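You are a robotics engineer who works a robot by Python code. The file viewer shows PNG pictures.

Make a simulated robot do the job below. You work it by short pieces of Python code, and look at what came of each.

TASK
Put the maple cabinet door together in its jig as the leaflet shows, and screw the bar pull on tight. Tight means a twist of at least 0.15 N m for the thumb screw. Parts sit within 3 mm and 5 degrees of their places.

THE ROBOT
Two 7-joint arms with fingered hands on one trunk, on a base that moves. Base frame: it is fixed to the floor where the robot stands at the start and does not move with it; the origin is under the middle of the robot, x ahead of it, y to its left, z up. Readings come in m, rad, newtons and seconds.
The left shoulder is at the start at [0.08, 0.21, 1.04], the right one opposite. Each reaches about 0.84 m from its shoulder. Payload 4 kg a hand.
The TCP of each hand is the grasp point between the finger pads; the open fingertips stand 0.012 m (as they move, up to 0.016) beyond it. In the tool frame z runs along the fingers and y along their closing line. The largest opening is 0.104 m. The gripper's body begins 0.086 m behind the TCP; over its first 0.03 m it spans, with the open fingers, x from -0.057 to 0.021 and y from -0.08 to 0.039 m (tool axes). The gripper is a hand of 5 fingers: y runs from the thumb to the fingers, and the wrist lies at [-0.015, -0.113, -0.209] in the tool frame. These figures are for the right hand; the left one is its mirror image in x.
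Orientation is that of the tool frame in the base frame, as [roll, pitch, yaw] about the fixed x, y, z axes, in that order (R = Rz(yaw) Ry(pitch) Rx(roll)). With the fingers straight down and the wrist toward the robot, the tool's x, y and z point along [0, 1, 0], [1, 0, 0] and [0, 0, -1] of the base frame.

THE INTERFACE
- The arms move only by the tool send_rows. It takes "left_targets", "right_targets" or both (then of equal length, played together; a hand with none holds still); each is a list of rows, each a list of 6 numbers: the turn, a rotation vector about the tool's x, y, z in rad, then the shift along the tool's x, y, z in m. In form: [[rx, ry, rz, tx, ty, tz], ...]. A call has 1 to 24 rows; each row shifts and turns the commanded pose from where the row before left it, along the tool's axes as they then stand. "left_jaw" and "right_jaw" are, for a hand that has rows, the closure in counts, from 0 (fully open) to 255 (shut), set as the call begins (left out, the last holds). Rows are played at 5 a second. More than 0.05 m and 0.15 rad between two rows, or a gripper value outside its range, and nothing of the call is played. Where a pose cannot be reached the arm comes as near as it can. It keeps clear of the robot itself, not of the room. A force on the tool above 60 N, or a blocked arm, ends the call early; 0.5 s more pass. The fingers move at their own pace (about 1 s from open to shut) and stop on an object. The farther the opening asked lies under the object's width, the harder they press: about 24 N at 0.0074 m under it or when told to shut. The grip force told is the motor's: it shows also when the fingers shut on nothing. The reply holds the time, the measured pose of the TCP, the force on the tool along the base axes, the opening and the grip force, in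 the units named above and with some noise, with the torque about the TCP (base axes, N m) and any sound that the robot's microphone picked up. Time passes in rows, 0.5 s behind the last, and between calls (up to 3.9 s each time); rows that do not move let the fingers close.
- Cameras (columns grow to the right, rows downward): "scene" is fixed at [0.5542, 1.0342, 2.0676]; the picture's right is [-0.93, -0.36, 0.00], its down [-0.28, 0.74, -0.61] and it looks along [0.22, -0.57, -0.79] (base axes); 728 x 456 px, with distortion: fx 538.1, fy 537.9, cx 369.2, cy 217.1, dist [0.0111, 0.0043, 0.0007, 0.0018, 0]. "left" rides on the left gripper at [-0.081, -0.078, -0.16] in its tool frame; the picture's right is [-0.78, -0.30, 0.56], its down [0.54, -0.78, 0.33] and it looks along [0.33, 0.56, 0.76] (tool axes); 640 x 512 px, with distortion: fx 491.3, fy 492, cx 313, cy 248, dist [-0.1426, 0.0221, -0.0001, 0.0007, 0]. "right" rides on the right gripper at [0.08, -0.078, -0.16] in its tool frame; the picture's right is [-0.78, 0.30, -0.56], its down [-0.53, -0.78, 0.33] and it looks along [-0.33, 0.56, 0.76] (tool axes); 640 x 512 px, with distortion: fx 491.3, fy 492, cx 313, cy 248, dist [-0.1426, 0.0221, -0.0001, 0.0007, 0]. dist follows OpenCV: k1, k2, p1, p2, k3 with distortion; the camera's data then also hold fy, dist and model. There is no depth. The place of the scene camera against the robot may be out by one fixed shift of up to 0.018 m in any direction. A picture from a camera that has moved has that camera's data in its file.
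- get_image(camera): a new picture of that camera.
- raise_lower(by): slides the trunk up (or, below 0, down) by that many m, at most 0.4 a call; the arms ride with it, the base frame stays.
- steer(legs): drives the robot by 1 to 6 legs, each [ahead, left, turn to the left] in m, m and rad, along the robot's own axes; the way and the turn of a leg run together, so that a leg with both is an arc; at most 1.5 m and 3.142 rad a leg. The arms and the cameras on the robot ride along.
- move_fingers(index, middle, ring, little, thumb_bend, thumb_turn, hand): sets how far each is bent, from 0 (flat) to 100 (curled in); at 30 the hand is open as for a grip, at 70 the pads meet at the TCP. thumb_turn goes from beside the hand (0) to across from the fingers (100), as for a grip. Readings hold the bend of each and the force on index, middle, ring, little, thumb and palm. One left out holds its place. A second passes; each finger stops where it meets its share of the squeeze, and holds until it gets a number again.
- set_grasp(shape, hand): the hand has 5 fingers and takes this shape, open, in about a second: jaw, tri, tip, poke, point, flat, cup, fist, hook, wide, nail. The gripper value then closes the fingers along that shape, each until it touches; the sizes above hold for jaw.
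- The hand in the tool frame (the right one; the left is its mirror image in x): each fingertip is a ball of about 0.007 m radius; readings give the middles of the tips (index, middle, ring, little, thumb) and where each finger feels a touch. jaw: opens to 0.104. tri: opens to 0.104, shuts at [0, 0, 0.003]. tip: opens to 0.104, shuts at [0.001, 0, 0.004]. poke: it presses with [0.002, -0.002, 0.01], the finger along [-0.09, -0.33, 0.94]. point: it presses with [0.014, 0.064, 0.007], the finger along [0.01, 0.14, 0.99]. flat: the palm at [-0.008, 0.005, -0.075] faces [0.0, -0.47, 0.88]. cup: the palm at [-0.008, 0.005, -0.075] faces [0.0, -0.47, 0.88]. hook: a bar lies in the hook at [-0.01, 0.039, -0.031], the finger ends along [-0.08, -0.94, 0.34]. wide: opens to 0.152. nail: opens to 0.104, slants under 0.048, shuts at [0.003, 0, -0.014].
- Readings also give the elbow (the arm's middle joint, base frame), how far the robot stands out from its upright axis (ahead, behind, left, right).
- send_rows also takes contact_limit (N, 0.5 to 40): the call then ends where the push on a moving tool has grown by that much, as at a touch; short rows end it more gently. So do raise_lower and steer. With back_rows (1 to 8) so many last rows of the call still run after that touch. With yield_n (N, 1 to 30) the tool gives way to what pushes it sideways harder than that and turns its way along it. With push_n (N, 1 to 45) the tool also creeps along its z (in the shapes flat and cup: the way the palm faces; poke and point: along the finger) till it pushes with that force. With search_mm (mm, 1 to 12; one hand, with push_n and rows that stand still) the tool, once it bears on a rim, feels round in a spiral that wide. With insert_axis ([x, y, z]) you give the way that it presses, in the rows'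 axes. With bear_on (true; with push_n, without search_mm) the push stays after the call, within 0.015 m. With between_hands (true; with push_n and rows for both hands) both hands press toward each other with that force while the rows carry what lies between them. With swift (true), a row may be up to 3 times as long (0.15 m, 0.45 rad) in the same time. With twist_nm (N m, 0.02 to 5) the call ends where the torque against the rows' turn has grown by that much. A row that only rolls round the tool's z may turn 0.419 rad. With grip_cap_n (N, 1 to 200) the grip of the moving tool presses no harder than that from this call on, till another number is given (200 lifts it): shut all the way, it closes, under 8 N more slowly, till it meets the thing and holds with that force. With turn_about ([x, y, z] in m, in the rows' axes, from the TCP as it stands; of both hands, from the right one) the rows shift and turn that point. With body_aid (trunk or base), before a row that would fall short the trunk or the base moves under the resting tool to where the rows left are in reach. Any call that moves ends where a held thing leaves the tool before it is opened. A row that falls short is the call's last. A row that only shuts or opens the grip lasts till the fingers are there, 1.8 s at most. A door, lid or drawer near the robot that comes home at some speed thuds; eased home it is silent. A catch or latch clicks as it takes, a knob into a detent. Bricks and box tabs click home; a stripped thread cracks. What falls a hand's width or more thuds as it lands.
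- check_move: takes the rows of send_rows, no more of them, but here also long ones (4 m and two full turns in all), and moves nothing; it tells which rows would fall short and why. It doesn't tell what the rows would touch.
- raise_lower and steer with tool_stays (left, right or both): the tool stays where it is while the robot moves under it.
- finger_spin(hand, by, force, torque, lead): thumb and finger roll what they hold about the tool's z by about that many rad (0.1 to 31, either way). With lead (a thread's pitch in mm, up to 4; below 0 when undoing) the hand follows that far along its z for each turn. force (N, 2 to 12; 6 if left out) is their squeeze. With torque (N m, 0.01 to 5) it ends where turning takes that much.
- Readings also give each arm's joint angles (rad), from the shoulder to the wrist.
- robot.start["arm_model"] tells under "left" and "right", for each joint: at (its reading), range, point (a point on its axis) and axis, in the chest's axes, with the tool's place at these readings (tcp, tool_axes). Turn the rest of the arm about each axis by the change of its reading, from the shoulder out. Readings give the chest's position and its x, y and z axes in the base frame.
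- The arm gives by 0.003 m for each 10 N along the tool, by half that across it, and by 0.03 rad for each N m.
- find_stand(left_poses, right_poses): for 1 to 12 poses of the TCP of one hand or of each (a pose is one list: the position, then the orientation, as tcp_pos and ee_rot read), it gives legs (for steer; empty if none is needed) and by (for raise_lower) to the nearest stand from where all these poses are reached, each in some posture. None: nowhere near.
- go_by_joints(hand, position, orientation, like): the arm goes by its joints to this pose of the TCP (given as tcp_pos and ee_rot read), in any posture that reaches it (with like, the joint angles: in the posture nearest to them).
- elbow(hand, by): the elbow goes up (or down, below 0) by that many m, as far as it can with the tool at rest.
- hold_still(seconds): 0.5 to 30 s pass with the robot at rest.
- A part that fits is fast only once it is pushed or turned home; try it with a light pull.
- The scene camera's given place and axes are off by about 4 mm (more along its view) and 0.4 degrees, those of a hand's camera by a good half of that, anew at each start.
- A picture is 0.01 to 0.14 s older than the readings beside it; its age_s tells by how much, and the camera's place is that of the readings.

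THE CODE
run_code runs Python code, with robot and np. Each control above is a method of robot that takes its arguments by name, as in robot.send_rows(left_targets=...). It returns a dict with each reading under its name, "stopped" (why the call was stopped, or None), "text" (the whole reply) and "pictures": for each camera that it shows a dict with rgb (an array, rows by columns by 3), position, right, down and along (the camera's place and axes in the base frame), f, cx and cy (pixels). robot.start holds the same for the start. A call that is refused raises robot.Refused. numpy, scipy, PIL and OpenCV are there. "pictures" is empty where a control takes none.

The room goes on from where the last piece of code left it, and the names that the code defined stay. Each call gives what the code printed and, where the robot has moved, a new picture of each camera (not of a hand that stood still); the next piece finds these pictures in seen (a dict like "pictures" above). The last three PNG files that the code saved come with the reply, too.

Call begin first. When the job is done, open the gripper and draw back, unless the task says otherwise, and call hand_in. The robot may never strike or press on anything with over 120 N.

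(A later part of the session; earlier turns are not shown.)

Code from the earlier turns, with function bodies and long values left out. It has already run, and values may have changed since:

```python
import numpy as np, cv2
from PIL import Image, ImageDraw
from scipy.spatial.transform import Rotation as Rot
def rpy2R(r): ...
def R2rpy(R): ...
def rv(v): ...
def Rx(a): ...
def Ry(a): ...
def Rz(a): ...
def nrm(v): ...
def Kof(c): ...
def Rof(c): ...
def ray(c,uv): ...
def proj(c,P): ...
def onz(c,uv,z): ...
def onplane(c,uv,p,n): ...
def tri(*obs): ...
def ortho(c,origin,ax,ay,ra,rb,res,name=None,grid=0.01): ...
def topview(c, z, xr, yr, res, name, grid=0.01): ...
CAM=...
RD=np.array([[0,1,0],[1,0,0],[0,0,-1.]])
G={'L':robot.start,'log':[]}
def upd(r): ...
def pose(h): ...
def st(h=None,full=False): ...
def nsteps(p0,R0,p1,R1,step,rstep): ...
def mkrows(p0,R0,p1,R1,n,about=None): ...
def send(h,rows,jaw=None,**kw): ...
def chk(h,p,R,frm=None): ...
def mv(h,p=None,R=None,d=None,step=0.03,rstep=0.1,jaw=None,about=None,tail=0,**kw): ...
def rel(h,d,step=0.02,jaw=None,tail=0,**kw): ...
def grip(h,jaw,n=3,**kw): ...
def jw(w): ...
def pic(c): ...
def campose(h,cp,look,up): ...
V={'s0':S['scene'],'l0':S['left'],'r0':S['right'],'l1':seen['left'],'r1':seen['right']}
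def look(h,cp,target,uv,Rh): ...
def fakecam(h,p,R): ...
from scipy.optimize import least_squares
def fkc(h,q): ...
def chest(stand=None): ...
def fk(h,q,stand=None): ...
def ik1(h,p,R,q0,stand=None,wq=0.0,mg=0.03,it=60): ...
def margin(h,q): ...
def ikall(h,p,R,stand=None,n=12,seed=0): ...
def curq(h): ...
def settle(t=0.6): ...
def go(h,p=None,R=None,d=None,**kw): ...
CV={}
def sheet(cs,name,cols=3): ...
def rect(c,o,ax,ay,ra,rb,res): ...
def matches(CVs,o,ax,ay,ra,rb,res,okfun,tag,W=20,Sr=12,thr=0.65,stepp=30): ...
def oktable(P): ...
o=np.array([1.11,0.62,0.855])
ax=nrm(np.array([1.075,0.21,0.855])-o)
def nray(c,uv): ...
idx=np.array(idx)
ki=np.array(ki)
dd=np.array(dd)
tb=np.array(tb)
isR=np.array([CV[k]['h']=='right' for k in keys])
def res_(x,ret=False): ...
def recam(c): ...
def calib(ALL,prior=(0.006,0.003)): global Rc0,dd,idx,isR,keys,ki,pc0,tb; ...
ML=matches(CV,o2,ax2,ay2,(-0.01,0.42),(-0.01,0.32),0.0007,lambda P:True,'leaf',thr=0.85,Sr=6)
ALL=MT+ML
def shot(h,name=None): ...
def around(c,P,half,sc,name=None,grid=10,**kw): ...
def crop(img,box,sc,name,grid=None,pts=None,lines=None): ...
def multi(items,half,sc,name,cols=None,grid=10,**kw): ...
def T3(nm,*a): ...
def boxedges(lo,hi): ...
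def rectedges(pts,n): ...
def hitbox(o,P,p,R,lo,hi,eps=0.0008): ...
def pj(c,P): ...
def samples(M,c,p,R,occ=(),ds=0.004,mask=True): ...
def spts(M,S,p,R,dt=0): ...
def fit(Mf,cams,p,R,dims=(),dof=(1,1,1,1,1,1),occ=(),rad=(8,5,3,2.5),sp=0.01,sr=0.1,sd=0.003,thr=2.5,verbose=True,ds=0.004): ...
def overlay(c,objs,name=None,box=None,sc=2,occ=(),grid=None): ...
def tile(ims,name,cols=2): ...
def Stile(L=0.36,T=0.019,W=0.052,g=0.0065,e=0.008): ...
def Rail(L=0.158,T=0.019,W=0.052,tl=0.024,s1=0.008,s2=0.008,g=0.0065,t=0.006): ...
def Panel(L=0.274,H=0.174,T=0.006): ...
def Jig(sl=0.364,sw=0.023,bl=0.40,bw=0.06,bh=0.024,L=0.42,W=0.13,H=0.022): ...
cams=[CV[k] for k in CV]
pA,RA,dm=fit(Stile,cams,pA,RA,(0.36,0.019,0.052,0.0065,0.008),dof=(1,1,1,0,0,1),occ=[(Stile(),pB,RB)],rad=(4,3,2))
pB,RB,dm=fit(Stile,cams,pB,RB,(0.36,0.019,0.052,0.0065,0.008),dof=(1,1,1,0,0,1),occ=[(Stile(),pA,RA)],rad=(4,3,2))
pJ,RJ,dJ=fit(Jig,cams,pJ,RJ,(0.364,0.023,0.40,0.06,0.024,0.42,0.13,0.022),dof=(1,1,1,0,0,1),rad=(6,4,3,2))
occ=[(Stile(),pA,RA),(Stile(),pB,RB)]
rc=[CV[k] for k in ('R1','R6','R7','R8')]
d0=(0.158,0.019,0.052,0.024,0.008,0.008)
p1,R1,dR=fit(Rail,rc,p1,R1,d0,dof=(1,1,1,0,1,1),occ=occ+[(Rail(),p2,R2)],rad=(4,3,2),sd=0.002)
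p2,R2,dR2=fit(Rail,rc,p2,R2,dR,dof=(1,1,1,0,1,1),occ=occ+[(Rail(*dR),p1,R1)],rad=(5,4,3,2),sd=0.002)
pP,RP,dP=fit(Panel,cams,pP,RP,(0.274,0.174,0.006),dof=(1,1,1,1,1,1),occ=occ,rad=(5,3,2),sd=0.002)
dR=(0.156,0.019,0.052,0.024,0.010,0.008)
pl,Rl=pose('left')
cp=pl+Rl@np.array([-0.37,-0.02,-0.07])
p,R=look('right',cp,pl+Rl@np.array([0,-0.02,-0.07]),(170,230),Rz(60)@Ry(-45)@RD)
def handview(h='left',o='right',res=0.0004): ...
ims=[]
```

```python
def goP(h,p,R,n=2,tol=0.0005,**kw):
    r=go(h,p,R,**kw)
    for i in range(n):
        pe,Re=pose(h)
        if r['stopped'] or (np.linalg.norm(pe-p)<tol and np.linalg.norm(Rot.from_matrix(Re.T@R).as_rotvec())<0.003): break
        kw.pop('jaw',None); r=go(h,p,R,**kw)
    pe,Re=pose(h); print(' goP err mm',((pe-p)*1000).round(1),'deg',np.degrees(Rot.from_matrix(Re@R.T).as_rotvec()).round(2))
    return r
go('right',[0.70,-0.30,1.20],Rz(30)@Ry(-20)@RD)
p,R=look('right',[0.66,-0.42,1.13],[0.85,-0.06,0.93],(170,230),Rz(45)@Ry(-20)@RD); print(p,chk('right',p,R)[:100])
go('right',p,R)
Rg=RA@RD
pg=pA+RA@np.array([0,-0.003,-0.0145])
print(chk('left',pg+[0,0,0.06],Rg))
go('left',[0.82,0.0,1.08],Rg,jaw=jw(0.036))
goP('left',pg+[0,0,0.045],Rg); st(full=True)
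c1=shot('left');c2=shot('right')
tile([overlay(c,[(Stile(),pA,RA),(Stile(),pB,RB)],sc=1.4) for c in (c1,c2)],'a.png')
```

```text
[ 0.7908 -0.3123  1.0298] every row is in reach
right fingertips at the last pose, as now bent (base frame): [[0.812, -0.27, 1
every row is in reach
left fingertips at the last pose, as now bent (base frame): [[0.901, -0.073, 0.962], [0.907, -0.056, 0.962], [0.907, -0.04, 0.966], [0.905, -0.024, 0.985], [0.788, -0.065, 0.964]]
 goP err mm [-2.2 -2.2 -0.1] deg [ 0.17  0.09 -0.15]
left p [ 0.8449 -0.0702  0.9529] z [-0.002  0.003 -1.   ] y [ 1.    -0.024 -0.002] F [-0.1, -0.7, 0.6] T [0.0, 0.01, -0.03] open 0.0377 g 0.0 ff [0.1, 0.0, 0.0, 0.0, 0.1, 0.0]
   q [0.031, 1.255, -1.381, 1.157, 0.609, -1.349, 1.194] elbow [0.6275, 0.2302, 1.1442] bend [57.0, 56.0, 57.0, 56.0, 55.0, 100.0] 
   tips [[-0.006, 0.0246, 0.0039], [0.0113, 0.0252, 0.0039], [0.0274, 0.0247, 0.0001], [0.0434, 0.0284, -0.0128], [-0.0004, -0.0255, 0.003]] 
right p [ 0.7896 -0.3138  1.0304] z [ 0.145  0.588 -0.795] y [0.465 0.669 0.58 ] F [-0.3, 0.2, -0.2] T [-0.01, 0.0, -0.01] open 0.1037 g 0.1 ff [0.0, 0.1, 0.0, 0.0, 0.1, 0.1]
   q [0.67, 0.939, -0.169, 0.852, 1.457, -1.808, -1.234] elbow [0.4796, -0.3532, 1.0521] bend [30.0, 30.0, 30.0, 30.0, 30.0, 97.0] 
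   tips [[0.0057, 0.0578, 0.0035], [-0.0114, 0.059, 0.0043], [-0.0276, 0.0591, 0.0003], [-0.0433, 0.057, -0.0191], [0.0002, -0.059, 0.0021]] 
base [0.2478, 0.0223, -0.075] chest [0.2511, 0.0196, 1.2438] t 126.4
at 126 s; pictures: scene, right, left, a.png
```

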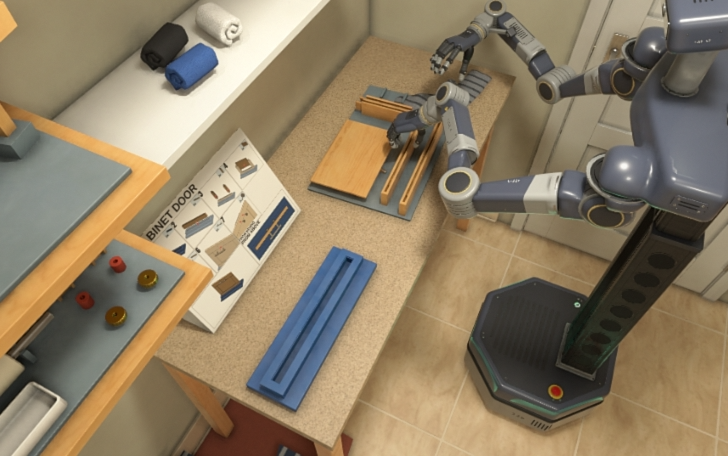

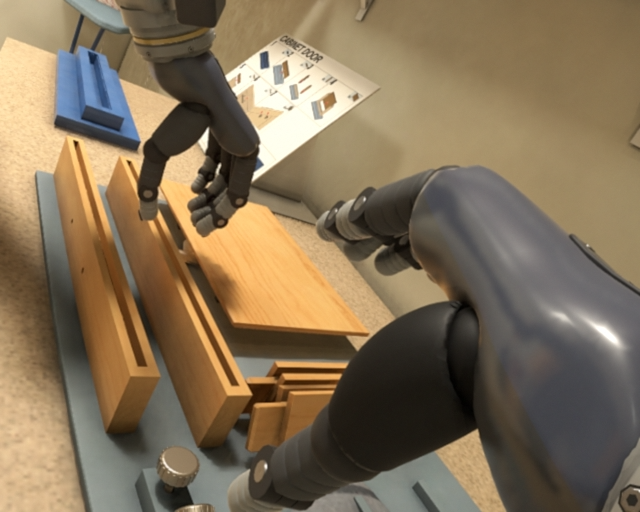

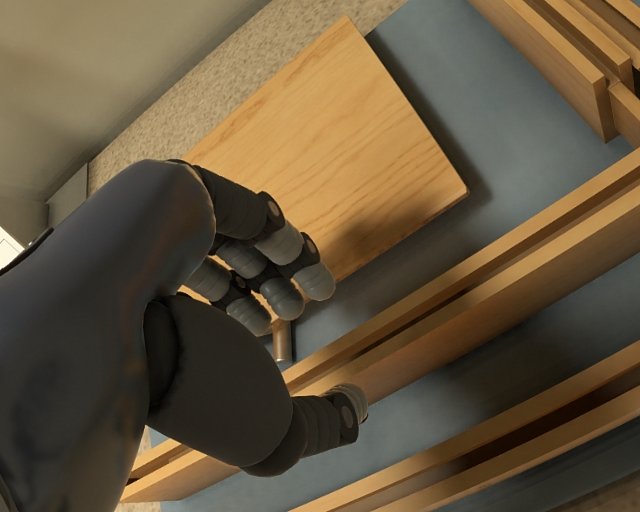

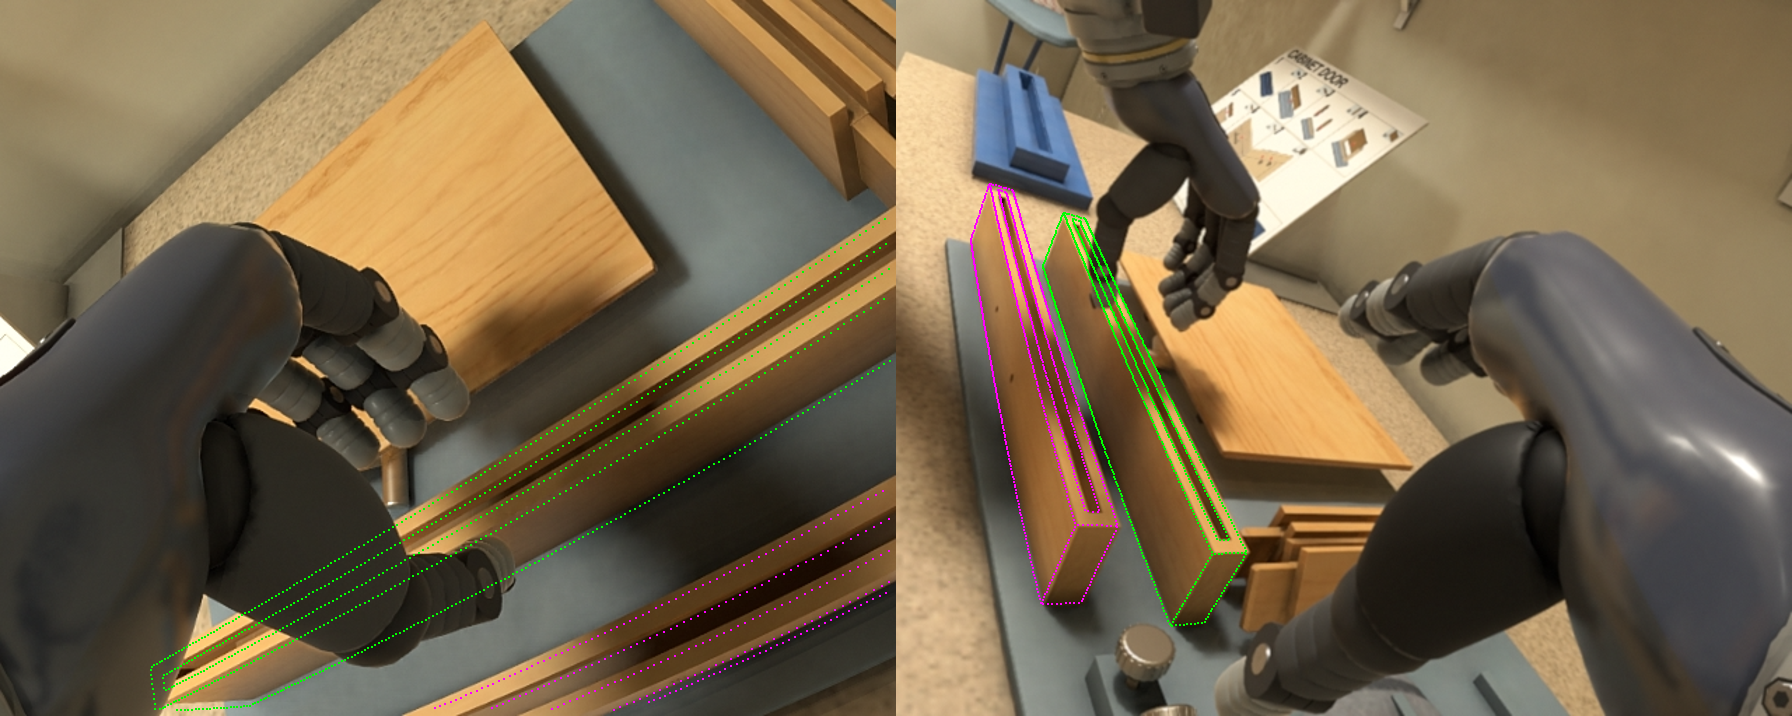

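```python
for L in G['log'][-8:]: print(L['time'],L['left_tcp_pos'],L['left_ee_rot'],L['chest position'])
def probe(tag):
    settle(); c=shot('left'); p,R=pose('left'); rp,rR=c['raw']
    pa,Ra,_=fit(Stile,[c],pA,RA,dof=(1,0,1,0,0,0),rad=(6,3,2),verbose=False)
    print(tag,(p*1000).round(1),'tcp by raw cam',((rp-rR@CAM['left'][1].T@CAM['left'][0])*1000).round(1),'stile seen',((pa-pA)*1000).round(1),G['L']['chest position'])
probe('0')
for d in ([0.002,0,0],[0,0,0],[0.002,0,0],[0,0,0],[-0.002,0,0],[0,0.002,0],[0,0,0.002],[0,0,-0.002]):
    rel('left',d); probe(str(d))
```

```text
121.0 [0.821, 0.0033, 1.0778] [-3.141, -0.002, 1.549] [0.2512, 0.0203, 1.2395]
121.6 [0.8207, 0.003, 1.0778] [-3.141, -0.002, 1.547] [0.2512, 0.0204, 1.2395]
123.1 [0.8486, -0.0697, 0.9503] [-3.139, -0.003, 1.547] [0.2512, 0.0193, 1.2438]
123.7 [0.8491, -0.0695, 0.9501] [-3.141, -0.002, 1.547] [0.2511, 0.0195, 1.2438]
124.7 [0.8465, -0.0682, 0.9555] [-3.141, -0.001, 1.556] [0.2511, 0.0196, 1.2438]
125.3 [0.8466, -0.0681, 0.9554] [-3.141, -0.001, 1.558] [0.2511, 0.0196, 1.2438]
125.8 [0.8448, -0.0702, 0.9529] [-3.14, -0.004, 1.545] [0.2511, 0.0196, 1.2438]
126.4 [0.8449, -0.0702, 0.9529] [-3.14, -0.003, 1.547] [0.2511, 0.0196, 1.2438]
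0 [844.9 -70.2 953. ] tcp by raw cam [842.8 -69.2 953.3] stile seen [ 0.8 -0.   1.4] [0.2511, 0.0196, 1.2438]
[0.002, 0, 0] [847.  -68.4 952.7] tcp by raw cam [845.1 -67.3 955.1] stile seen [ 0.7 -0.   0.9] [0.2511, 0.0196, 1.2438]
[0, 0, 0] [847.  -68.4 952.6] tcp by raw cam [845.1 -67.2 955. ] stile seen [ 0.8 -0.   0.6] [0.2511, 0.0196, 1.2438]
[0.002, 0, 0] [849.5 -68.3 952.9] tcp by raw cam [847.1 -68.4 955.6] stile seen [ 1.1 -0.   1. ] [0.2511, 0.0196, 1.2438]
[0, 0, 0] [849.4 -68.3 952.8] tcp by raw cam [847.  -68.4 955.5] stile seen [ 1.  -0.   0.8] [0.2511, 0.0196, 1.2438]
[-0.002, 0, 0] [848.4 -68.5 953.2] tcp by raw cam [844.7 -67.5 953. ] stile seen [ 1.7 -0.   2. ] [0.2511, 0.0196, 1.2438]
[0, 0.002, 0] [847.9 -66.3 954.1] tcp by raw cam [844.5 -65.7 952.7] stile seen [ 1.5 -0.   2.4] [0.2511, 0.0196, 1.2438]
[0, 0, 0.002] [847.5 -66.5 956.1] tcp by raw cam [845.5 -66.1 956. ] stile seen [ 1.1 -0.   2.2] [0.2511, 0.0196, 1.2438]
[0, 0, -0.002] [847.8 -66.2 954.7] tcp by raw cam [845.  -66.1 953.1] stile seen [ 1.4 -0.   2.3] [0.2511, 0.0196, 1.2438]
at 136 s; pictures: scene
```

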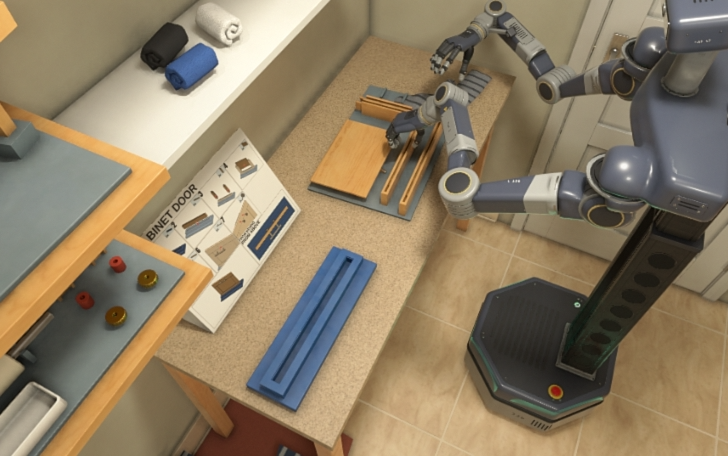

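```python
# nominal mount = mean relation between raw camera pose and tcp reading
RAWM={'left':(np.array([-0.0806,-0.0784,-0.1595]),None),'right':(np.array([0.0808,-0.0782,-0.1595]),None)}
M0={'left':np.array([[-0.7761,0.5339,0.3356],[-0.2949,-0.7776,0.5553],[0.5574,0.332,0.7609]])@rv([0.0009,0.001,0.0008]),
    'right':np.array([[-0.7777,-0.5334,-0.3327],[0.2949,-0.7769,0.5563],[-0.5552,0.3345,0.7615]])@rv([-0.0013,0.0015,-0.0022])}
print(M0)
Mm=(M0['left']+np.diag([-1,1,1])@M0['right']@np.diag([-1,1,1]))/2; print(Mm)
u,s_,vt=np.linalg.svd(Mm);Mm=u@vt
RAWM={'left':(np.array([-0.0806,-0.0783,-0.1595]),Mm),'right':(np.array([0.0806,-0.0783,-0.1595]),np.diag([-1,1,1])@Mm@np.diag([-1,1,1]))}
# recover raw camera poses of the calibration views from the printed relations
rel_={'L0':([-0.0811,-0.0785,-0.1604],[0.0001,-0.0029,-0.0025]),'R0':([0.0824,-0.0781,-0.1592],[0.0032,-0.0032,0.0039]),'L1':([-0.0793,-0.0774,-0.1596],[-0.0009,-0.0017,-0.0005]),'L2':([-0.0827,-0.078,-0.1594],[-0.0015,-0.0032,-0.0002]),'L3':([-0.0802,-0.0791,-0.1612],[-0.0017,-0.0007,-0.0031]),'L4':([-0.0804,-0.0794,-0.1582],[-0.0015,0.0014,-0.0012]),'L5':([-0.0804,-0.0778,-0.158],[-0.0006,-0.001,0.0011]),'L6':([-0.08,-0.0785,-0.16],[-0.0012,-0.0009,0.0005]),'R1':([0.0814,-0.0797,-0.1585],[0.0017,-0.0037,0.0007]),'R2':([0.0801,-0.0782,-0.1597],[0.0025,0.0003,0.0027]),'R3':([0.081,-0.0785,-0.1576],[0.0015,-0.0027,0.0028]),'R4':([0.0819,-0.0789,-0.1584],[0.0005,-0.0029,0.0013]),'R5':([0.0816,-0.0763,-0.1601],[0.0028,-0.0009,0.0045]),'R6':([0.0809,-0.0781,-0.1596],[0.0007,-0.0014,0.0023]),'R7':([0.0808,-0.0778,-0.1611],[-0.0009,-0.0006,0.0021]),'R8':([0.0802,-0.0782,-0.1598],[-0.0009,0.0001,0.0017])}
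C00={'left':np.array([[-0.7761,0.5339,0.3356],[-0.2949,-0.7776,0.5553],[0.5574,0.332,0.7609]]),'right':np.array([[-0.7777,-0.5334,-0.3327],[0.2949,-0.7769,0.5563],[-0.5552,0.3345,0.7615]])}
def orth(M): u,s,vt=np.linalg.svd(M); return u@vt
for k,c in CV.items():
    if 'tcp0' in c: continue
    h=c['h'];p,R=c['tcp'];c['tcp0']=(p,R)
    rp=p+R@np.array(rel_[k][0]); rR=R@orth(C00[h])@rv(rel_[k][1]).T
    R2_=rR@RAWM[h][1].T; Rm=R@rv(Rot.from_matrix(R.T@R2_).as_rotvec()/2); pm=(p+rp-Rm@RAWM[h][0])/2
    c['tcp']=(pm,Rm); recam(c)
keys=list(CV);nv=len(keys)
Rc0=np.array([Rof(CV[k]) for k in keys]);pc0=np.array([CV[k]['position'] for k in keys])
def res2(x,ret=False):
    dR=[rv(x[0:3]),rv(x[6:9])];dt=[x[3:6],x[9:12]];v=x[13:].reshape(nv,6)
    Rc=np.array([Rc0[i]@dR[int(isR[i])]@rv(v[i,:3]) for i in range(nv)]);pc=np.array([pc0[i]+Rc0[i]@dt[int(isR[i])]+v[i,3:] for i in range(nv)])
    D=np.einsum('nij,nj->ni',Rc[ki],dd);O=pc[ki]
    M=np.eye(3)-D[:,:,None]*D[:,None,:]
    A=np.zeros((len(ALL),3,3));b=np.zeros((len(ALL),3));np.add.at(A,idx,M);np.add.at(b,idx,np.einsum('nij,nj->ni',M,O))
    A[tb,2,2]+=100;b[tb,2]+=100*x[12]
    P=np.linalg.solve(A,b[:,:,None])[:,:,0]
    e=np.einsum('nij,nj->ni',M,P[idx]-O)
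    if ret: return e,Rc,pc
    e=e/0.00015; e=e/np.sqrt(1+(e**2).sum(1,keepdims=True)/4)
    nom=np.concatenate([np.r_[Rot.from_matrix(RAWM[h][1].T@CAM[h][1]@dR[i]).as_rotvec()/0.004,(CAM[h][0]+CAM[h][1]@dt[i]-RAWM[h][0])/0.002] for i,h in enumerate(('left','right'))])
    return np.r_[e.ravel(),nom,(v[:,:3]/0.001).ravel(),(v[:,3:]/0.0005).ravel()]
x0=np.zeros(13+6*nv);x0[12]=0.8597
sol=least_squares(res2,x0,x_scale=0.001,max_nfev=25);xc=sol.x
e,Rc,pc=res2(xc,True);print('res mm',np.median(np.linalg.norm(e,axis=1))*1000);print(xc[:13]);print('sd',np.sqrt(np.diag(np.linalg.inv(sol.jac.T@sol.jac)))[:13]);print(xc[13:].reshape(nv,6).std(0))
for h,s in (('left',0),('right',6)):
    t,M=CAM[h]; CAM[h]=(t+M@xc[s+3:s+6],M@rv(xc[s:s+3])); print(h,CAM[h][0]-RAWM[h][0],Rot.from_matrix(RAWM[h][1].T@CAM[h][1]).as_rotvec())
for i,k in enumerate(keys): CV[k].update(position=pc[i],right=Rc[i][:,0],down=Rc[i][:,1],along=Rc[i][:,2])
ZT=xc[12]
cams=[CV[k] for k in CV]
pA,RA,dm=fit(Stile,cams,pA,RA,(0.36,0.019,0.052,0.0065,0.008),dof=(1,1,1,0,0,1),occ=[(Stile(),pB,RB)],rad=(3,2))
pB,RB,dm=fit(Stile,cams,pB,RB,(0.36,0.019,0.052,0.0065,0.008),dof=(1,1,1,0,0,1),occ=[(Stile(),pA,RA)],rad=(3,2))
pJ,RJ,dJ=fit(Jig,cams,pJ,RJ,dJ,dof=(1,1,1,0,0,1),rad=(3,2))
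print(np.degrees(R2rpy(RA)),np.degrees(R2rpy(RB)),np.degrees(R2rpy(RJ)))
```

```text
{'left': array([[-0.776 ,  0.5348,  0.3343],
       [-0.2961, -0.7769,  0.5557],
       [ 0.5569,  0.3322,  0.7612]]), 'right': array([[-0.776 , -0.5347, -0.3346],
       [ 0.2958, -0.777 ,  0.5557],
       [-0.5571,  0.3323,  0.7611]])}
[[-0.776   0.5347  0.3345]
 [-0.2959 -0.7769  0.5557]
 [ 0.557   0.3323  0.7611]]
res mm 0.026898065483114894
[-0.0001 -0.0033 -0.0056  0.0003  0.0013 -0.0007  0.007  -0.0006 -0.0004  0.0004  0.0022 -0.0004  0.8604]
sd [0.0007 0.0006 0.0007 0.0005 0.0004 0.0005 0.0006 0.0006 0.0008 0.0005 0.0005 0.0005 0.0006]
[0.0005 0.0005 0.0004 0.0004 0.0004 0.0004]
left [-0.0008  0.0013  0.0006] [-0.0004 -0.0041  0.0007]
right [ 0.0015  0.0011 -0.0019] [0.0014 0.     0.0003]
fit p [ 0.8475 -0.0649  0.9228] dp [0.4 0.1 0.3] drot(obj,deg) [0.   0.   0.25] dims [0.3601 0.0192 0.0517 0.0064 0.0082] res [(84, 0.31), (341, 0.23), (168, 0.03), (119, 0.3), (209, 0.19), (200, 0.03), (216, 0.25), (162, 0.04), (292, 0.36), (254, 0.27), (248, 0.29), (114, 0.81)]
fit p [ 0.7879 -0.0479  0.9229] dp [ 0.5 -0.3 -0.4] drot(obj,deg) [0.   0.   0.32] dims [0.36   0.0191 0.0518 0.0064 0.0081] res [(240, 0.26), (116, 0.21), (139, 0.15), (171, 0.06), (128, 0.28), (140, 0.22), (203, 0.35), (246, 0.27), (20, 0.24), (65, 0.38)]
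fit p [0.8845 0.5155 0.9054] dp [-0.4  1.1 -0.3] drot(obj,deg) [ 0.    0.   -0.22] dims [0.364  0.023  0.3989 0.0599 0.0243 0.4186 0.1289 0.0215] res [(187, 0.33), (436, 0.24), (361, 0.3), (402, 0.36), (441, 0.28), (47, 0.12), (226, 0.27)]
[ 0.      0.     -0.9659] [ 0.      0.     -1.1003] [ 0.      0.     -5.5256]
at 136 s; pictures: none, as the robot has not moved
```

```python
e_,Rc_,pc_=res2(xc,True)
Pl=np.array([tri(*[(CV[k],uv) for k,uv in obs])[0] for tag,obs in ML]); o_=np.median(Pl,0); n_=np.linalg.svd(Pl-Pl.mean(0))[2][2]
for _ in range(3):
    d_=(Pl-o_)@n_; k_=np.abs(d_-np.median(d_))<max(0.0003,2*np.median(np.abs(d_-np.median(d_)))); o_=Pl[k_].mean(0); n_=np.linalg.svd(Pl[k_]-o_)[2][2]
print(o_,n_,k_.sum(),len(k_))
o2=o-n_*np.dot(o-o_,n_); ax2=nrm(ax-n_*np.dot(ax,n_)); ay2=nrm(np.cross(n_,ax2)); ay2*=np.sign(ay2[2])
PL={'table':(np.array([0,0,ZT]),np.array([0,-1.,0]),np.array([1.,0,0]),(-0.75,0.55),(0.65,1.25),0.0007),'leaf':(o2,ax2,ay2,(-0.01,0.42),(-0.01,0.32),0.0007)}
lib7=r'''
LM={'table':{},'leaf':{}}
def plP(pl,x,y): o,ax,ay,ra,rb,res=PL[pl]; return o+(ra[0]+x*res)*ax+(rb[1]-y*res)*ay
def peak(M):
    j,i=np.unravel_index(M.argmax(),M.shape)
    if not(0<j<M.shape[0]-1 and 0<i<M.shape[1]-1): return None
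    dx=0.5*(M[j,i-1]-M[j,i+1])/(M[j,i-1]-2*M[j,i]+M[j,i+1]);dy=0.5*(M[j-1,i]-M[j+1,i])/(M[j-1,i]-2*M[j,i]+M[j+1,i])
    return i+dx-M.shape[1]//2,j+dy-M.shape[0]//2,M[j,i]
def addmarks(cs,W=18):
    for pl in PL:
        RC=[rect(c,*PL[pl]) for c in cs];H,Wd=RC[0][0].shape
        for y in range(30,H-30,24):
            for x in range(30,Wd-30,24):
                P=plP(pl,x,y)
                if (x,y) in LM[pl] or (pl=='table' and not oktable(P)): continue
                vis=[i for i in range(len(cs)) if RC[i][1][y-W-3:y+W+4,x-W-3:x+W+4].all()]; vis.sort(key=lambda i:np.linalg.norm(cs[i]['position']-P))
                for a in vis[:2]:
                    T=RC[a][0][y-W:y+W+1,x-W:x+W+1]
                    if pl=='table' and np.abs(T).max()>30: continue
                    if pl=='leaf':
                        gx,gy=np.gradient(T);ev=np.linalg.eigvalsh([[(gx*gx).mean(),(gx*gy).mean()],[(gx*gy).mean(),(gy*gy).mean()]])
                        if ev[0]<3: continue
                    pk=[peak(cv2.matchTemplate(RC[b][0][y-W-3:y+W+4,x-W-3:x+W+4],T,cv2.TM_CCOEFF_NORMED)) for b in vis if b!=a]
                    if any(q and q[2]>0.65 and np.hypot(q[0],q[1])<0.6 for q in pk): LM[pl][(x,y)]=T.copy(); break
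    print('marks',{k:len(v) for k,v in LM.items()})
def locate(c,Sr=8,sp=0.002,sr=0.004,W=18,verbose=False):
    p0=c['position'].copy();R0=Rof(c);x=np.zeros(6);n=0
    def setx(x): M=R0@rv(x[:3]); c.update(position=p0+x[3:],right=M[:,0],down=M[:,1],along=M[:,2])
    for S_ in (Sr,3):
        Ps=[];Us=[]
        for pl in PL:
            g,m=rect(c,*PL[pl])
            for (xx,yy),T in LM[pl].items():
                if min(xx,yy)<W+S_ or not m[yy-W:yy+W+1,xx-W:xx+W+1].all(): continue
                sub=g[yy-W-S_:yy+W+S_+1,xx-W-S_:xx+W+S_+1]
                if sub.shape!=(2*(W+S_)+1,)*2: continue
                q=peak(cv2.matchTemplate(sub,T,cv2.TM_CCOEFF_NORMED))
                if q and q[2]>(0.6 if pl=='table' else 0.8): Ps.append(plP(pl,xx,yy));Us.append(plP(pl,xx+q[0],yy+q[1]))
        if len(Ps)<8: setx(np.zeros(6)); return None
        Ps=np.array(Ps);Us=pj(c,np.array(Us))
        def f(x):
            setx(x);e=(pj(c,Ps)-Us)/0.25;e=e/np.sqrt(1+(e**2).sum(1,keepdims=True)/6); return np.r_[e.ravel(),x[:3]/sr,x[3:]/sp]
        if S_==Sr:
            def f0(x):
                setx(x);return np.r_[((pj(c,Ps)-Us)/0.5).ravel(),x[:3]/sr,x[3:]/sp]
            x=least_squares(f0,x,x_scale=0.001,loss='soft_l1').x
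        s=least_squares(f,x,x_scale=0.001);x=s.x;setx(x)
    e=np.linalg.norm(pj(c,Ps)-Us,axis=1);n=int((e<0.7).sum());sd=np.sqrt(np.diag(np.linalg.inv(s.jac.T@s.jac)))
    if n<8: setx(np.zeros(6)); return None
    if verbose: print(' locate',c['h'],'n',n,len(e),'dp',(x[3:]*1000).round(1),'dr',(x[:3]*1000).round(1),'sd',(sd[3:]*1000).round(2))
    return max(sd[3:].max()*1.5,0.00015),max(sd[:3].max()*1.5,0.0004)
OFF=[np.zeros(3),np.eye(3)]   # world = OFF[1] @ reading + OFF[0]
def rpose(h):
    L=G['L']; return OFF[1]@np.array(L[h+'_tcp_pos'],float)+OFF[0], OFF[1]@rpy2R(L[h+'_ee_rot'])
def toread(p,R): return OFF[1].T@(np.array(p)-OFF[0]),OFF[1].T@R
E={}
def reset(h=None):
    for k in([h] if h else ['left','right']): p,R=rpose(k);E[k]=dict(p=p,R=R,sp=0.003,sr=0.01,fresh=True,freshc=True)
def fuse(h,p,R,sp,sr):
    e=E[h];d=p-e['p'];w=Rot.from_matrix(e['R'].T@R).as_rotvec()
    if np.linalg.norm(d)>4*np.hypot(sp,e['sp'])+0.0005: e['sp']=max(e['sp'],np.linalg.norm(d))
    if np.linalg.norm(w)>4*np.hypot(sr,e['sr'])+0.001: e['sr']=max(e['sr'],np.linalg.norm(w))
    k=e['sp']**2/(e['sp']**2+sp**2);e['p']=e['p']+k*d;e['sp']*=np.sqrt(1-k)
    k=e['sr']**2/(e['sr']**2+sr**2);e['R']=e['R']@rv(k*w);e['sr']*=np.sqrt(1-k)
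def pose(h): return E[h]['p'].copy(),E[h]['R'].copy()
def after(h,rows,r,kw):
    e=E[h]
    if r['stopped'] or any(k in kw for k in('push_n','yield_n','turn_about','body_aid')): reset(h); return
    dist=0;ang=0
    for w in rows: e['p']=e['p']+e['R']@np.array(w[3:]);e['R']=e['R']@rv(w[:3]);dist+=np.linalg.norm(w[3:]);ang+=np.linalg.norm(w[:3])
    if dist+ang>0:
        e['sp']=np.hypot(e['sp'],min(0.0002+0.005*dist+0.002*ang,0.001));e['sr']=np.hypot(e['sr'],min(0.0004+0.01*dist+0.005*ang,0.003));e['fresh']=e['freshc']=True
        o='left' if h=='right' else 'right';E[o]['sp']=np.hypot(E[o]['sp'],min(0.003*dist,0.0007));E[o]['sr']=np.hypot(E[o]['sr'],min(0.005*dist,0.0015))
    if np.linalg.norm(rpose(h)[0]-e['p'])>0.009: print('  (not at the aim:',(rpose(h)[0]-e['p']).round(4),')'); reset(h)
def send(h,rows,jaw=None,**kw):
    a={h+'_targets':rows}
    if jaw is not None: a[h+'_jaw']=int(jaw)
    r=upd(robot.send_rows(**a,**kw)); after(h,rows,r,kw); return r
def settle(t=0.6):
    r=upd(robot.hold_still(seconds=t))
    for h in E:
        if E[h]['fresh'] or np.linalg.norm(rpose(h)[0]-E[h]['p'])>0.004: fuse(h,*rpose(h),0.0008,0.0016);E[h]['fresh']=False
    return r
def shot(h,name=None,loc=True,verbose=False,**kw):
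    c=dict(pic(h)); c['h']=h
    if h!='scene':
        rp,rR=OFF[1]@c['position']+OFF[0],OFF[1]@Rof(c); c['raw']=(rp,rR); c['read']=rpose(h)
        if E[h]['freshc']: R=rR@RAWM[h][1].T; fuse(h,rp-R@RAWM[h][0],R,0.0008,0.0016);E[h]['freshc']=False
        c['tcp']=pose(h); recam(c); c['mask']=handmask(h)
        s=locate(c,verbose=verbose,**kw) if loc else None; c['located']=s
        if s:
            R=Rof(c)@CAM[h][1].T;p=c['position']-R@CAM[h][0];c['tcp']=(p,R);fuse(h,p,R,*s)
    elif 'SCN' in globals(): c.update(SCN)
    if name: V[name]=c
    return c
def handmask(h):
    m=np.zeros((512,640),np.uint8)
    poly=np.array([(222,180),(190,152),(130,152),(0,240),(0,512),(250,512),(300,440),(290,350),(220,295),(200,280),(222,240)])
    if h=='right': poly=np.array([(402,190),(440,158),(500,163),(640,270),(640,512),(380,512),(325,440),(335,350),(400,300),(425,285),(402,245)])
    cv2.fillPoly(m,[poly],1); c=fakecam(h,np.zeros(3),np.eye(3)); T=np.array(G['L'][h+'_fingertips']); sx=1 if h=='right' else -1
    for i,t in enumerate(T):
        ch=[t,t+[0,0.013,-0.012],t+[0,0.022,-0.038],np.array([t[0],0.03,-0.08])] if i<4 else [t,t+[0,-0.011,-0.02],t+[0,-0.012,-0.05],np.array([0,-0.03,-0.09])]
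        if i<4 and t[2]<-0.035: ch=[t,np.array([t[0],0.0,-0.03]),np.array([t[0],0.03,-0.03]),np.array([t[0],0.03,-0.08])]
        for a,b in zip(ch[:-1],ch[1:]):
            for P in np.linspace(a,b,6):
                u,v=pj(c,P[None])[0]
                if u>-900: cv2.circle(m,(int(u),int(v)),int((0.0105 if i<4 else 0.0115)*491/np.linalg.norm(P-c['position']))+3,1,-1)
    return m
def chk(h,p,R):
    p0,R0=pose(h); r=robot.check_move(**{h+'_targets':mkrows(p0,R0,np.array(p,float),R,12)}); return r['text'].split('\n')[0]
def inhand(h,p,R): pt,Rt=pose(h); return Rt.T@(p-pt),Rt.T@R
def held(h,g): pt,Rt=pose(h); return pt+Rt@g[0],Rt@g[1]
def tcpfor(g,p,R): Rt=R@g[1].T; return p-Rt@g[0],Rt
def deg(R): return np.degrees(Rot.from_matrix(R).as_rotvec()).round(2)
'''
open('lib7.py','w').write(lib7); exec(lib7)
addmarks([CV[k] for k in CV])
reset(); settle()
import time;t0=time.time()
c1=shot('left',verbose=True);c2=shot('right',verbose=True);print(time.time()-t0); st()
tile([overlay(c,[(Stile(),pA,RA),(Stile(),pB,RB)],sc=1.4) for c in (c1,c2)]+[Image.fromarray(c['rgb']//(1+c['mask'][:,:,None])) for c in (c1,c2)],'a.png')
```

```text
[1.1398 0.3956 0.9621] [-0.8604  0.0819  0.5029] 73 100
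marks {'table': 289, 'leaf': 135}
 locate left n 42 42 dp [-0.8  0.   0.7] dr [0.2 0.7 0.2] sd [0.61 0.77 0.82]
 locate right n 78 79 dp [-0.3  0.6  1. ] dr [-0.9 -0.4  0.3] sd [0.14 0.15 0.29]
6.219390392303467
left p [ 0.8477 -0.0665  0.9539] z [-0.002  0.002 -1.   ] y [ 1.    -0.024 -0.002] F [-0.3, -0.9, 0.5] T [-0.04, 0.0, -0.01] open 0.0377 g 0.0 ff [0.0, 0.1, 0.0, 0.0, 0.0, 0.1]
right p [ 0.7896 -0.3127  1.0316] z [ 0.144  0.588 -0.796] y [0.466 0.669 0.579] F [-0.3, 0.0, 0.4] T [0.0, 0.03, 0.0] open 0.1037 g 0.0 ff [0.1, 0.0, 0.0, 0.0, 0.1, 0.2]
base [0.2478, 0.0223, -0.075] chest [0.2511, 0.0196, 1.2438] t 136.2
at 136 s; pictures: scene, a.png
```

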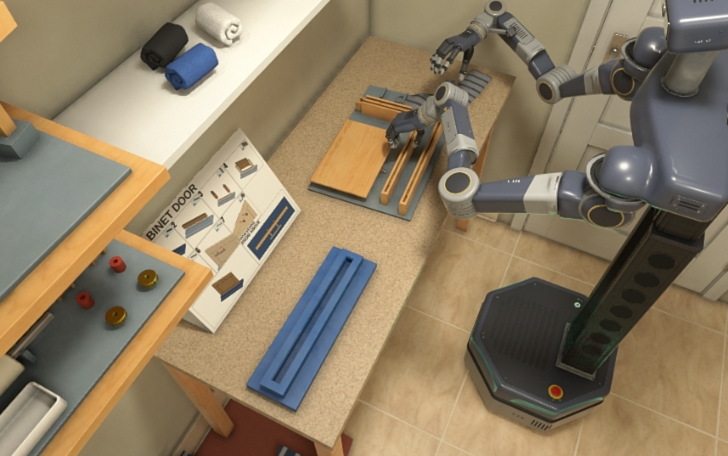

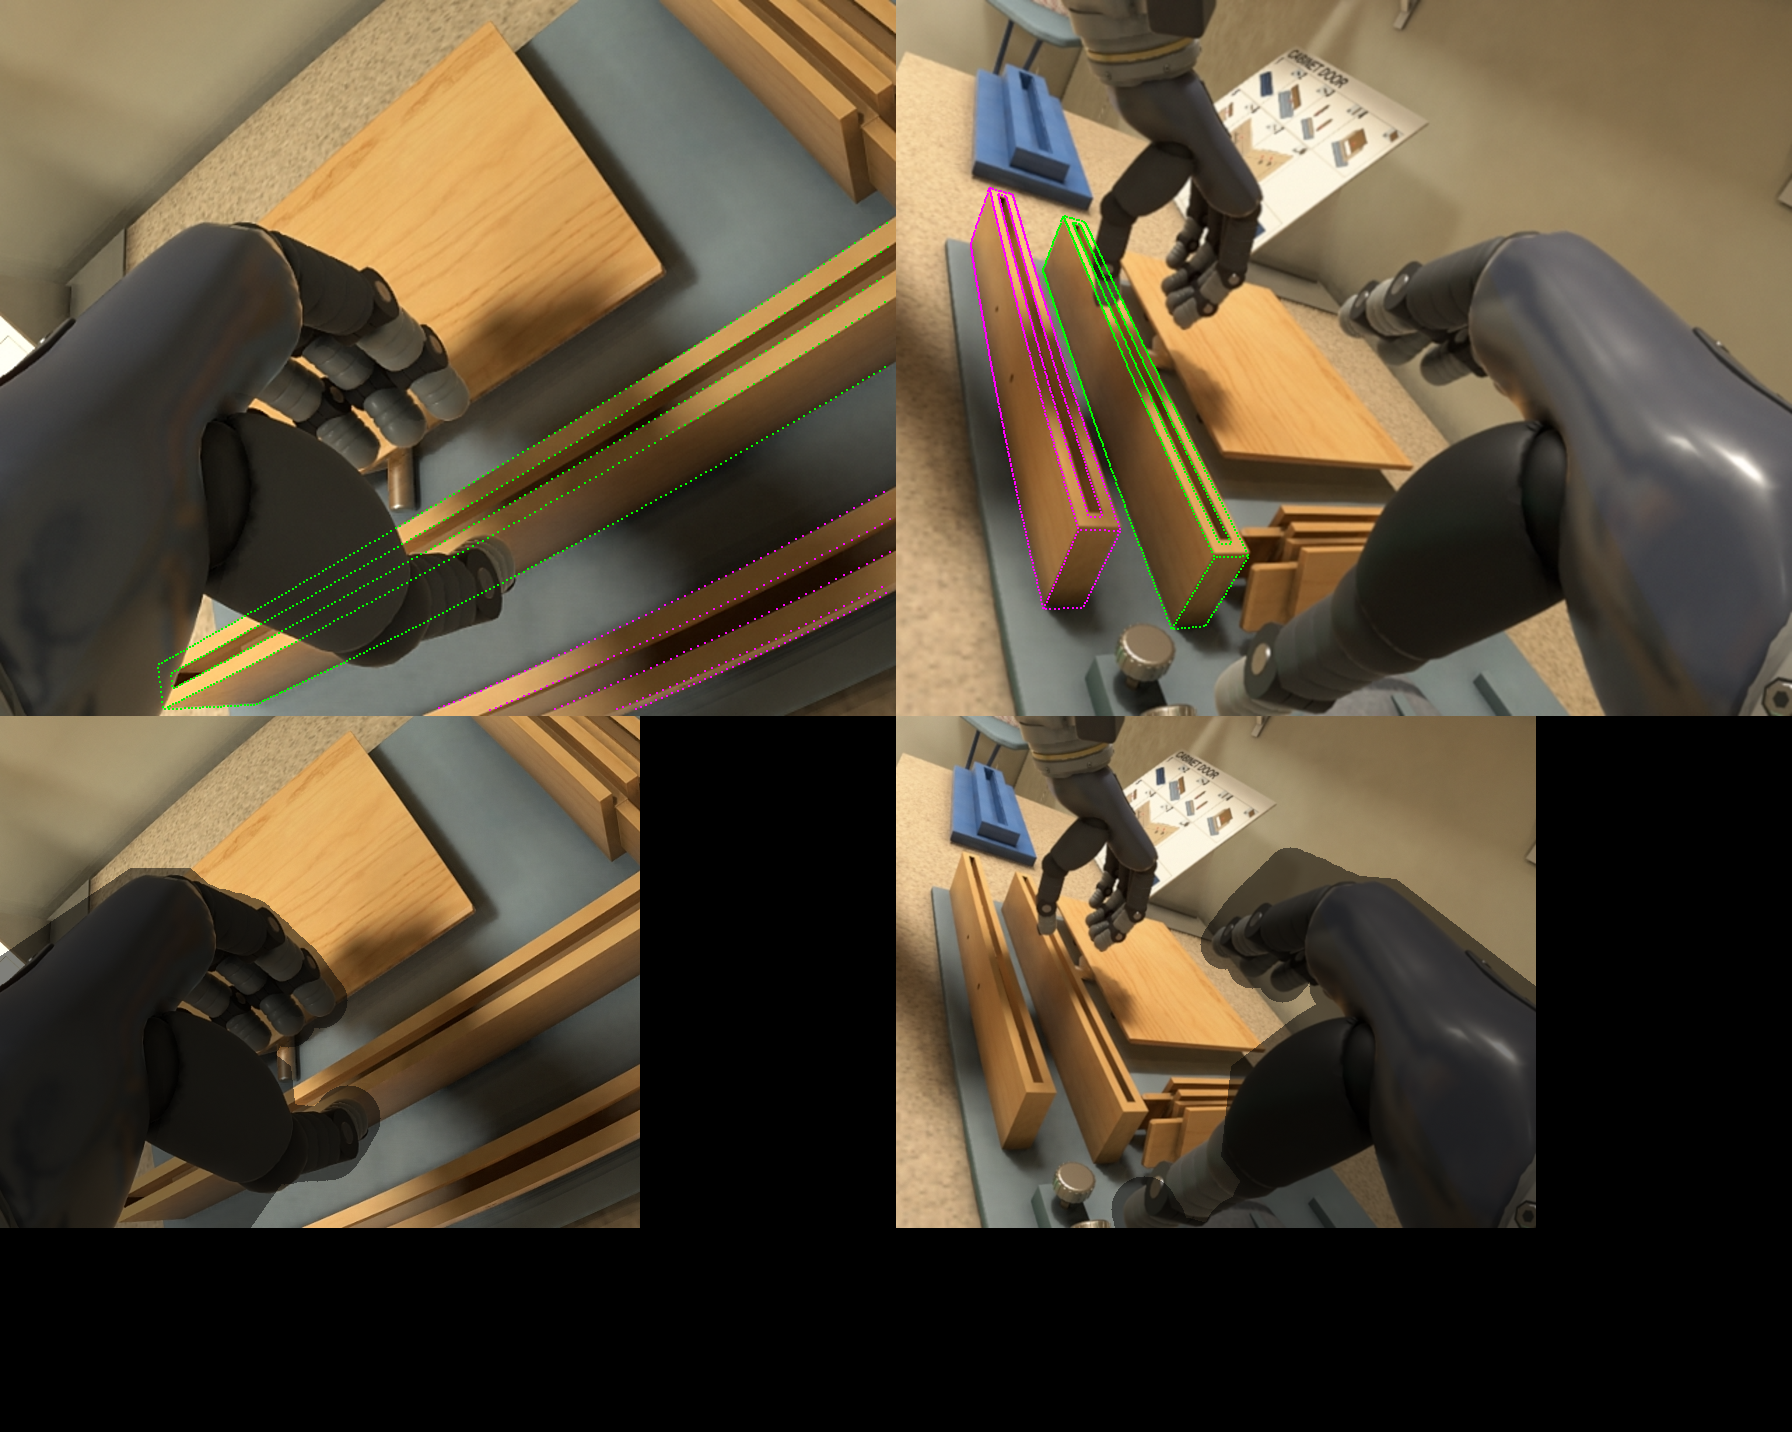

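```python
Rg=RA@RD; pg=pA+RA@np.array([0,-0.003,-0.0145])
go('left',pg+[0,0,0.035],Rg)
r=go('left',pg,Rg,step=0.01,contact_limit=6); st('left')
if not r['stopped']:
    grip('left',255,6); settle(); st('left',True); print(G['L']['text'])
```

```text
left p [ 0.8475 -0.0678  0.9081] z [ 0.002 -0.    -1.   ] y [ 1.    -0.016  0.002] F [-0.3, -0.3, -0.3] T [-0.02, -0.01, 0.0] open 0.0377 g 0.1 ff [0.0, 0.1, 0.1, 0.0, 0.0, 0.1]
left p [ 0.8475 -0.0678  0.9081] z [ 0.002 -0.    -1.   ] y [ 1.    -0.016  0.002] F [-0.2, -0.7, 0.0] T [-0.04, 0.0, -0.14] open 0.0127 g 23.9 ff [11.7, 6.5, 2.6, 1.5, 22.6, 0.1]
   q [0.028, 1.19, -1.428, 1.107, 0.56, -1.257, 1.229] elbow [0.6217, 0.2298, 1.1239] bend [66.0, 66.0, 66.0, 69.0, 64.0, 100.0] 
   tips [[-0.0047, 0.0129, 0.0038], [0.0121, 0.0136, 0.0043], [0.0273, 0.0133, 0.0002], [0.0426, 0.0115, -0.0116], [-0.001, -0.015, 0.0031]] 
base [0.2478, 0.0223, -0.075] chest [0.2506, 0.0199, 1.24] t 142.7
time: 142.7
left_tcp_pos: [0.8473, -0.068, 0.9076]
left_ee_rot: [3.138, 0.003, 1.548]
left_ft_force: [-0.2, -0.7, 0.0]
left_mean force: [0.19, -0.48, -0.18]
left_torque: [-0.04, 0.0, -0.14]
left_opening: 0.0127
left_grasp_force: 23.9
left_shape: jaw
left_bend: [66.0, 66.0, 66.0, 69.0, 64.0, 100.0]
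left_finger forces: [11.7, 6.5, 2.6, 1.5, 22.6, 0.1]
left_fingertips: [[-0.0047, 0.0129, 0.0038], [0.0121, 0.0136, 0.0043], [0.0273, 0.0133, 0.0002], [0.0426, 0.0115, -0.0116], [-0.001, -0.015, 0.0031]]
left_touch: [[-0.0043, 0.0091, 0.0043], [0.0109, 0.0083, 0.0039], [0.0268, 0.0068, 0.0003], [0.0418, 0.0067, -0.012], [-0.0016, -0.0106, 0.0016]]
left_joint angles: [0.028, 1.19, -1.428, 1.107, 0.56, -1.257, 1.229]
left_elbow: [0.6217, 0.2298, 1.1239]
right_tcp_pos: [0.7895, -0.3139, 1.0304]
right_ee_rot: [2.512, -0.178, 2.662]
right_ft_force: [0.5, -0.7, 0.0]
right_mean force: [-0.03, 0.01, 0.27]
right_torque: [0.02, 0.0, 0.0]
right_opening: 0.1037
right_grasp_force: 0.0
right_shape: jaw
right_bend: [30.0, 30.0, 30.0, 30.0, 30.0, 97.0]
right_finger forces: [0.1, 0.0, 0.0, 0.1, 0.0, 0.0]
right_fingertips: [[0.0057, 0.0578, 0.0035], [-0.0114, 0.059, 0.0043], [-0.0276, 0.0591, 0.0003], [-0.0433, 0.057, -0.0191], [0.0002, -0.059, 0.0021]]
right_joint angles: [0.67, 0.942, -0.168, 0.857, 1.459, -1.81, -1.227]
right_elbow: [0.4793, -0.3533, 1.046]
trunk travel left (down, up): [-0.616, 0.224]
robot x, y, heading: [0.2478, 0.0223, -0.075]
stands out: [0.658, 0.27, 0.304, 0.557]
chest position: [0.2506, 0.0199, 1.24]
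chest axes: [[0.9972, -0.0743, -0.0033], [0.0743, 0.9972, 0.0012], [0.0032, -0.0015, 1.0]]
at 143 s; pictures: scene, left
```

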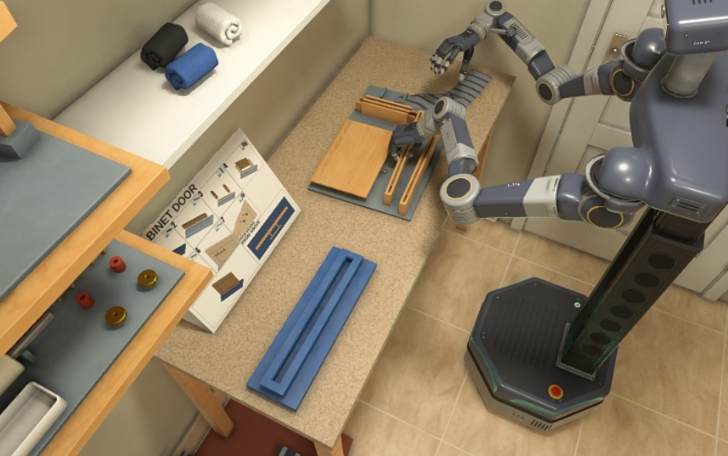

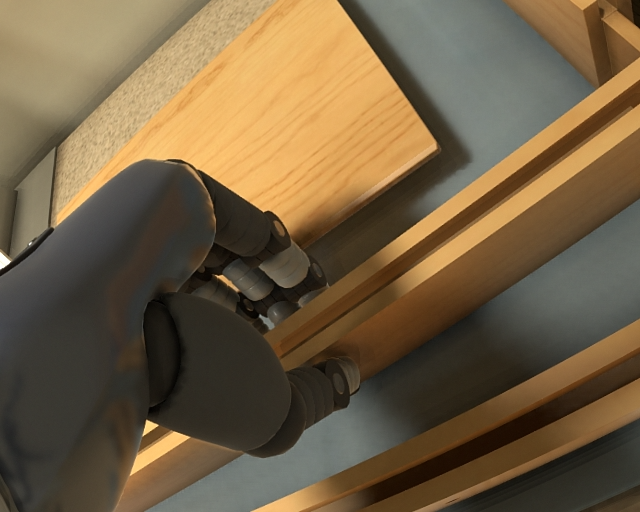

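```python
c1=shot('left');c2=shot('right')
pa,Ra,_=fit(Stile,[c1,c2],pA,RA,occ=[(Stile(),pB,RB)],rad=(8,5,3,2))
for i in range(3):
    p,R=pose('left'); go('left',p,Rz(-1.0)@R); print(G['L']['left_torque'],G['L']['left_finger forces'])
    if abs(G['L']['left_torque'][2])<0.05: break
c1=shot('left');c2=shot('right')
pa,Ra,_=fit(Stile,[c1,c2],pa,Ra,occ=[(Stile(),pB,RB)],rad=(8,5,3,2)); print(deg(Ra))
tile([overlay(c,[(Stile(),pa,Ra),(Stile(),pB,RB)],sc=1.4) for c in (c1,c2)],'a.png')
```

```text
fit p [ 0.849  -0.0609  0.9203] dp [ 1.5  4.  -2.5] drot(obj,deg) [ 2.7  -0.06  3.41] dims [] res [(110, 0.71), (310, 0.79)]
[-0.02, -0.02, -0.07] [12.1, 6.6, 2.3, 1.3, 21.8, 0.0]
[-0.01, -0.03, 0.09] [14.9, 6.2, 2.1, 0.8, 23.3, 0.0]
[0.02, 0.02, 0.07] [14.8, 6.0, 1.9, 0.8, 23.1, 0.0]
fit p [ 0.8454 -0.0667  0.9243] dp [-3.6 -5.9  4. ] drot(obj,deg) [-3.35 -1.22 -1.02] dims [] res [(151, 0.02), (449, 0.25)]
[-0.62 -1.36  1.39]
at 146 s; pictures: scene, a.png
```

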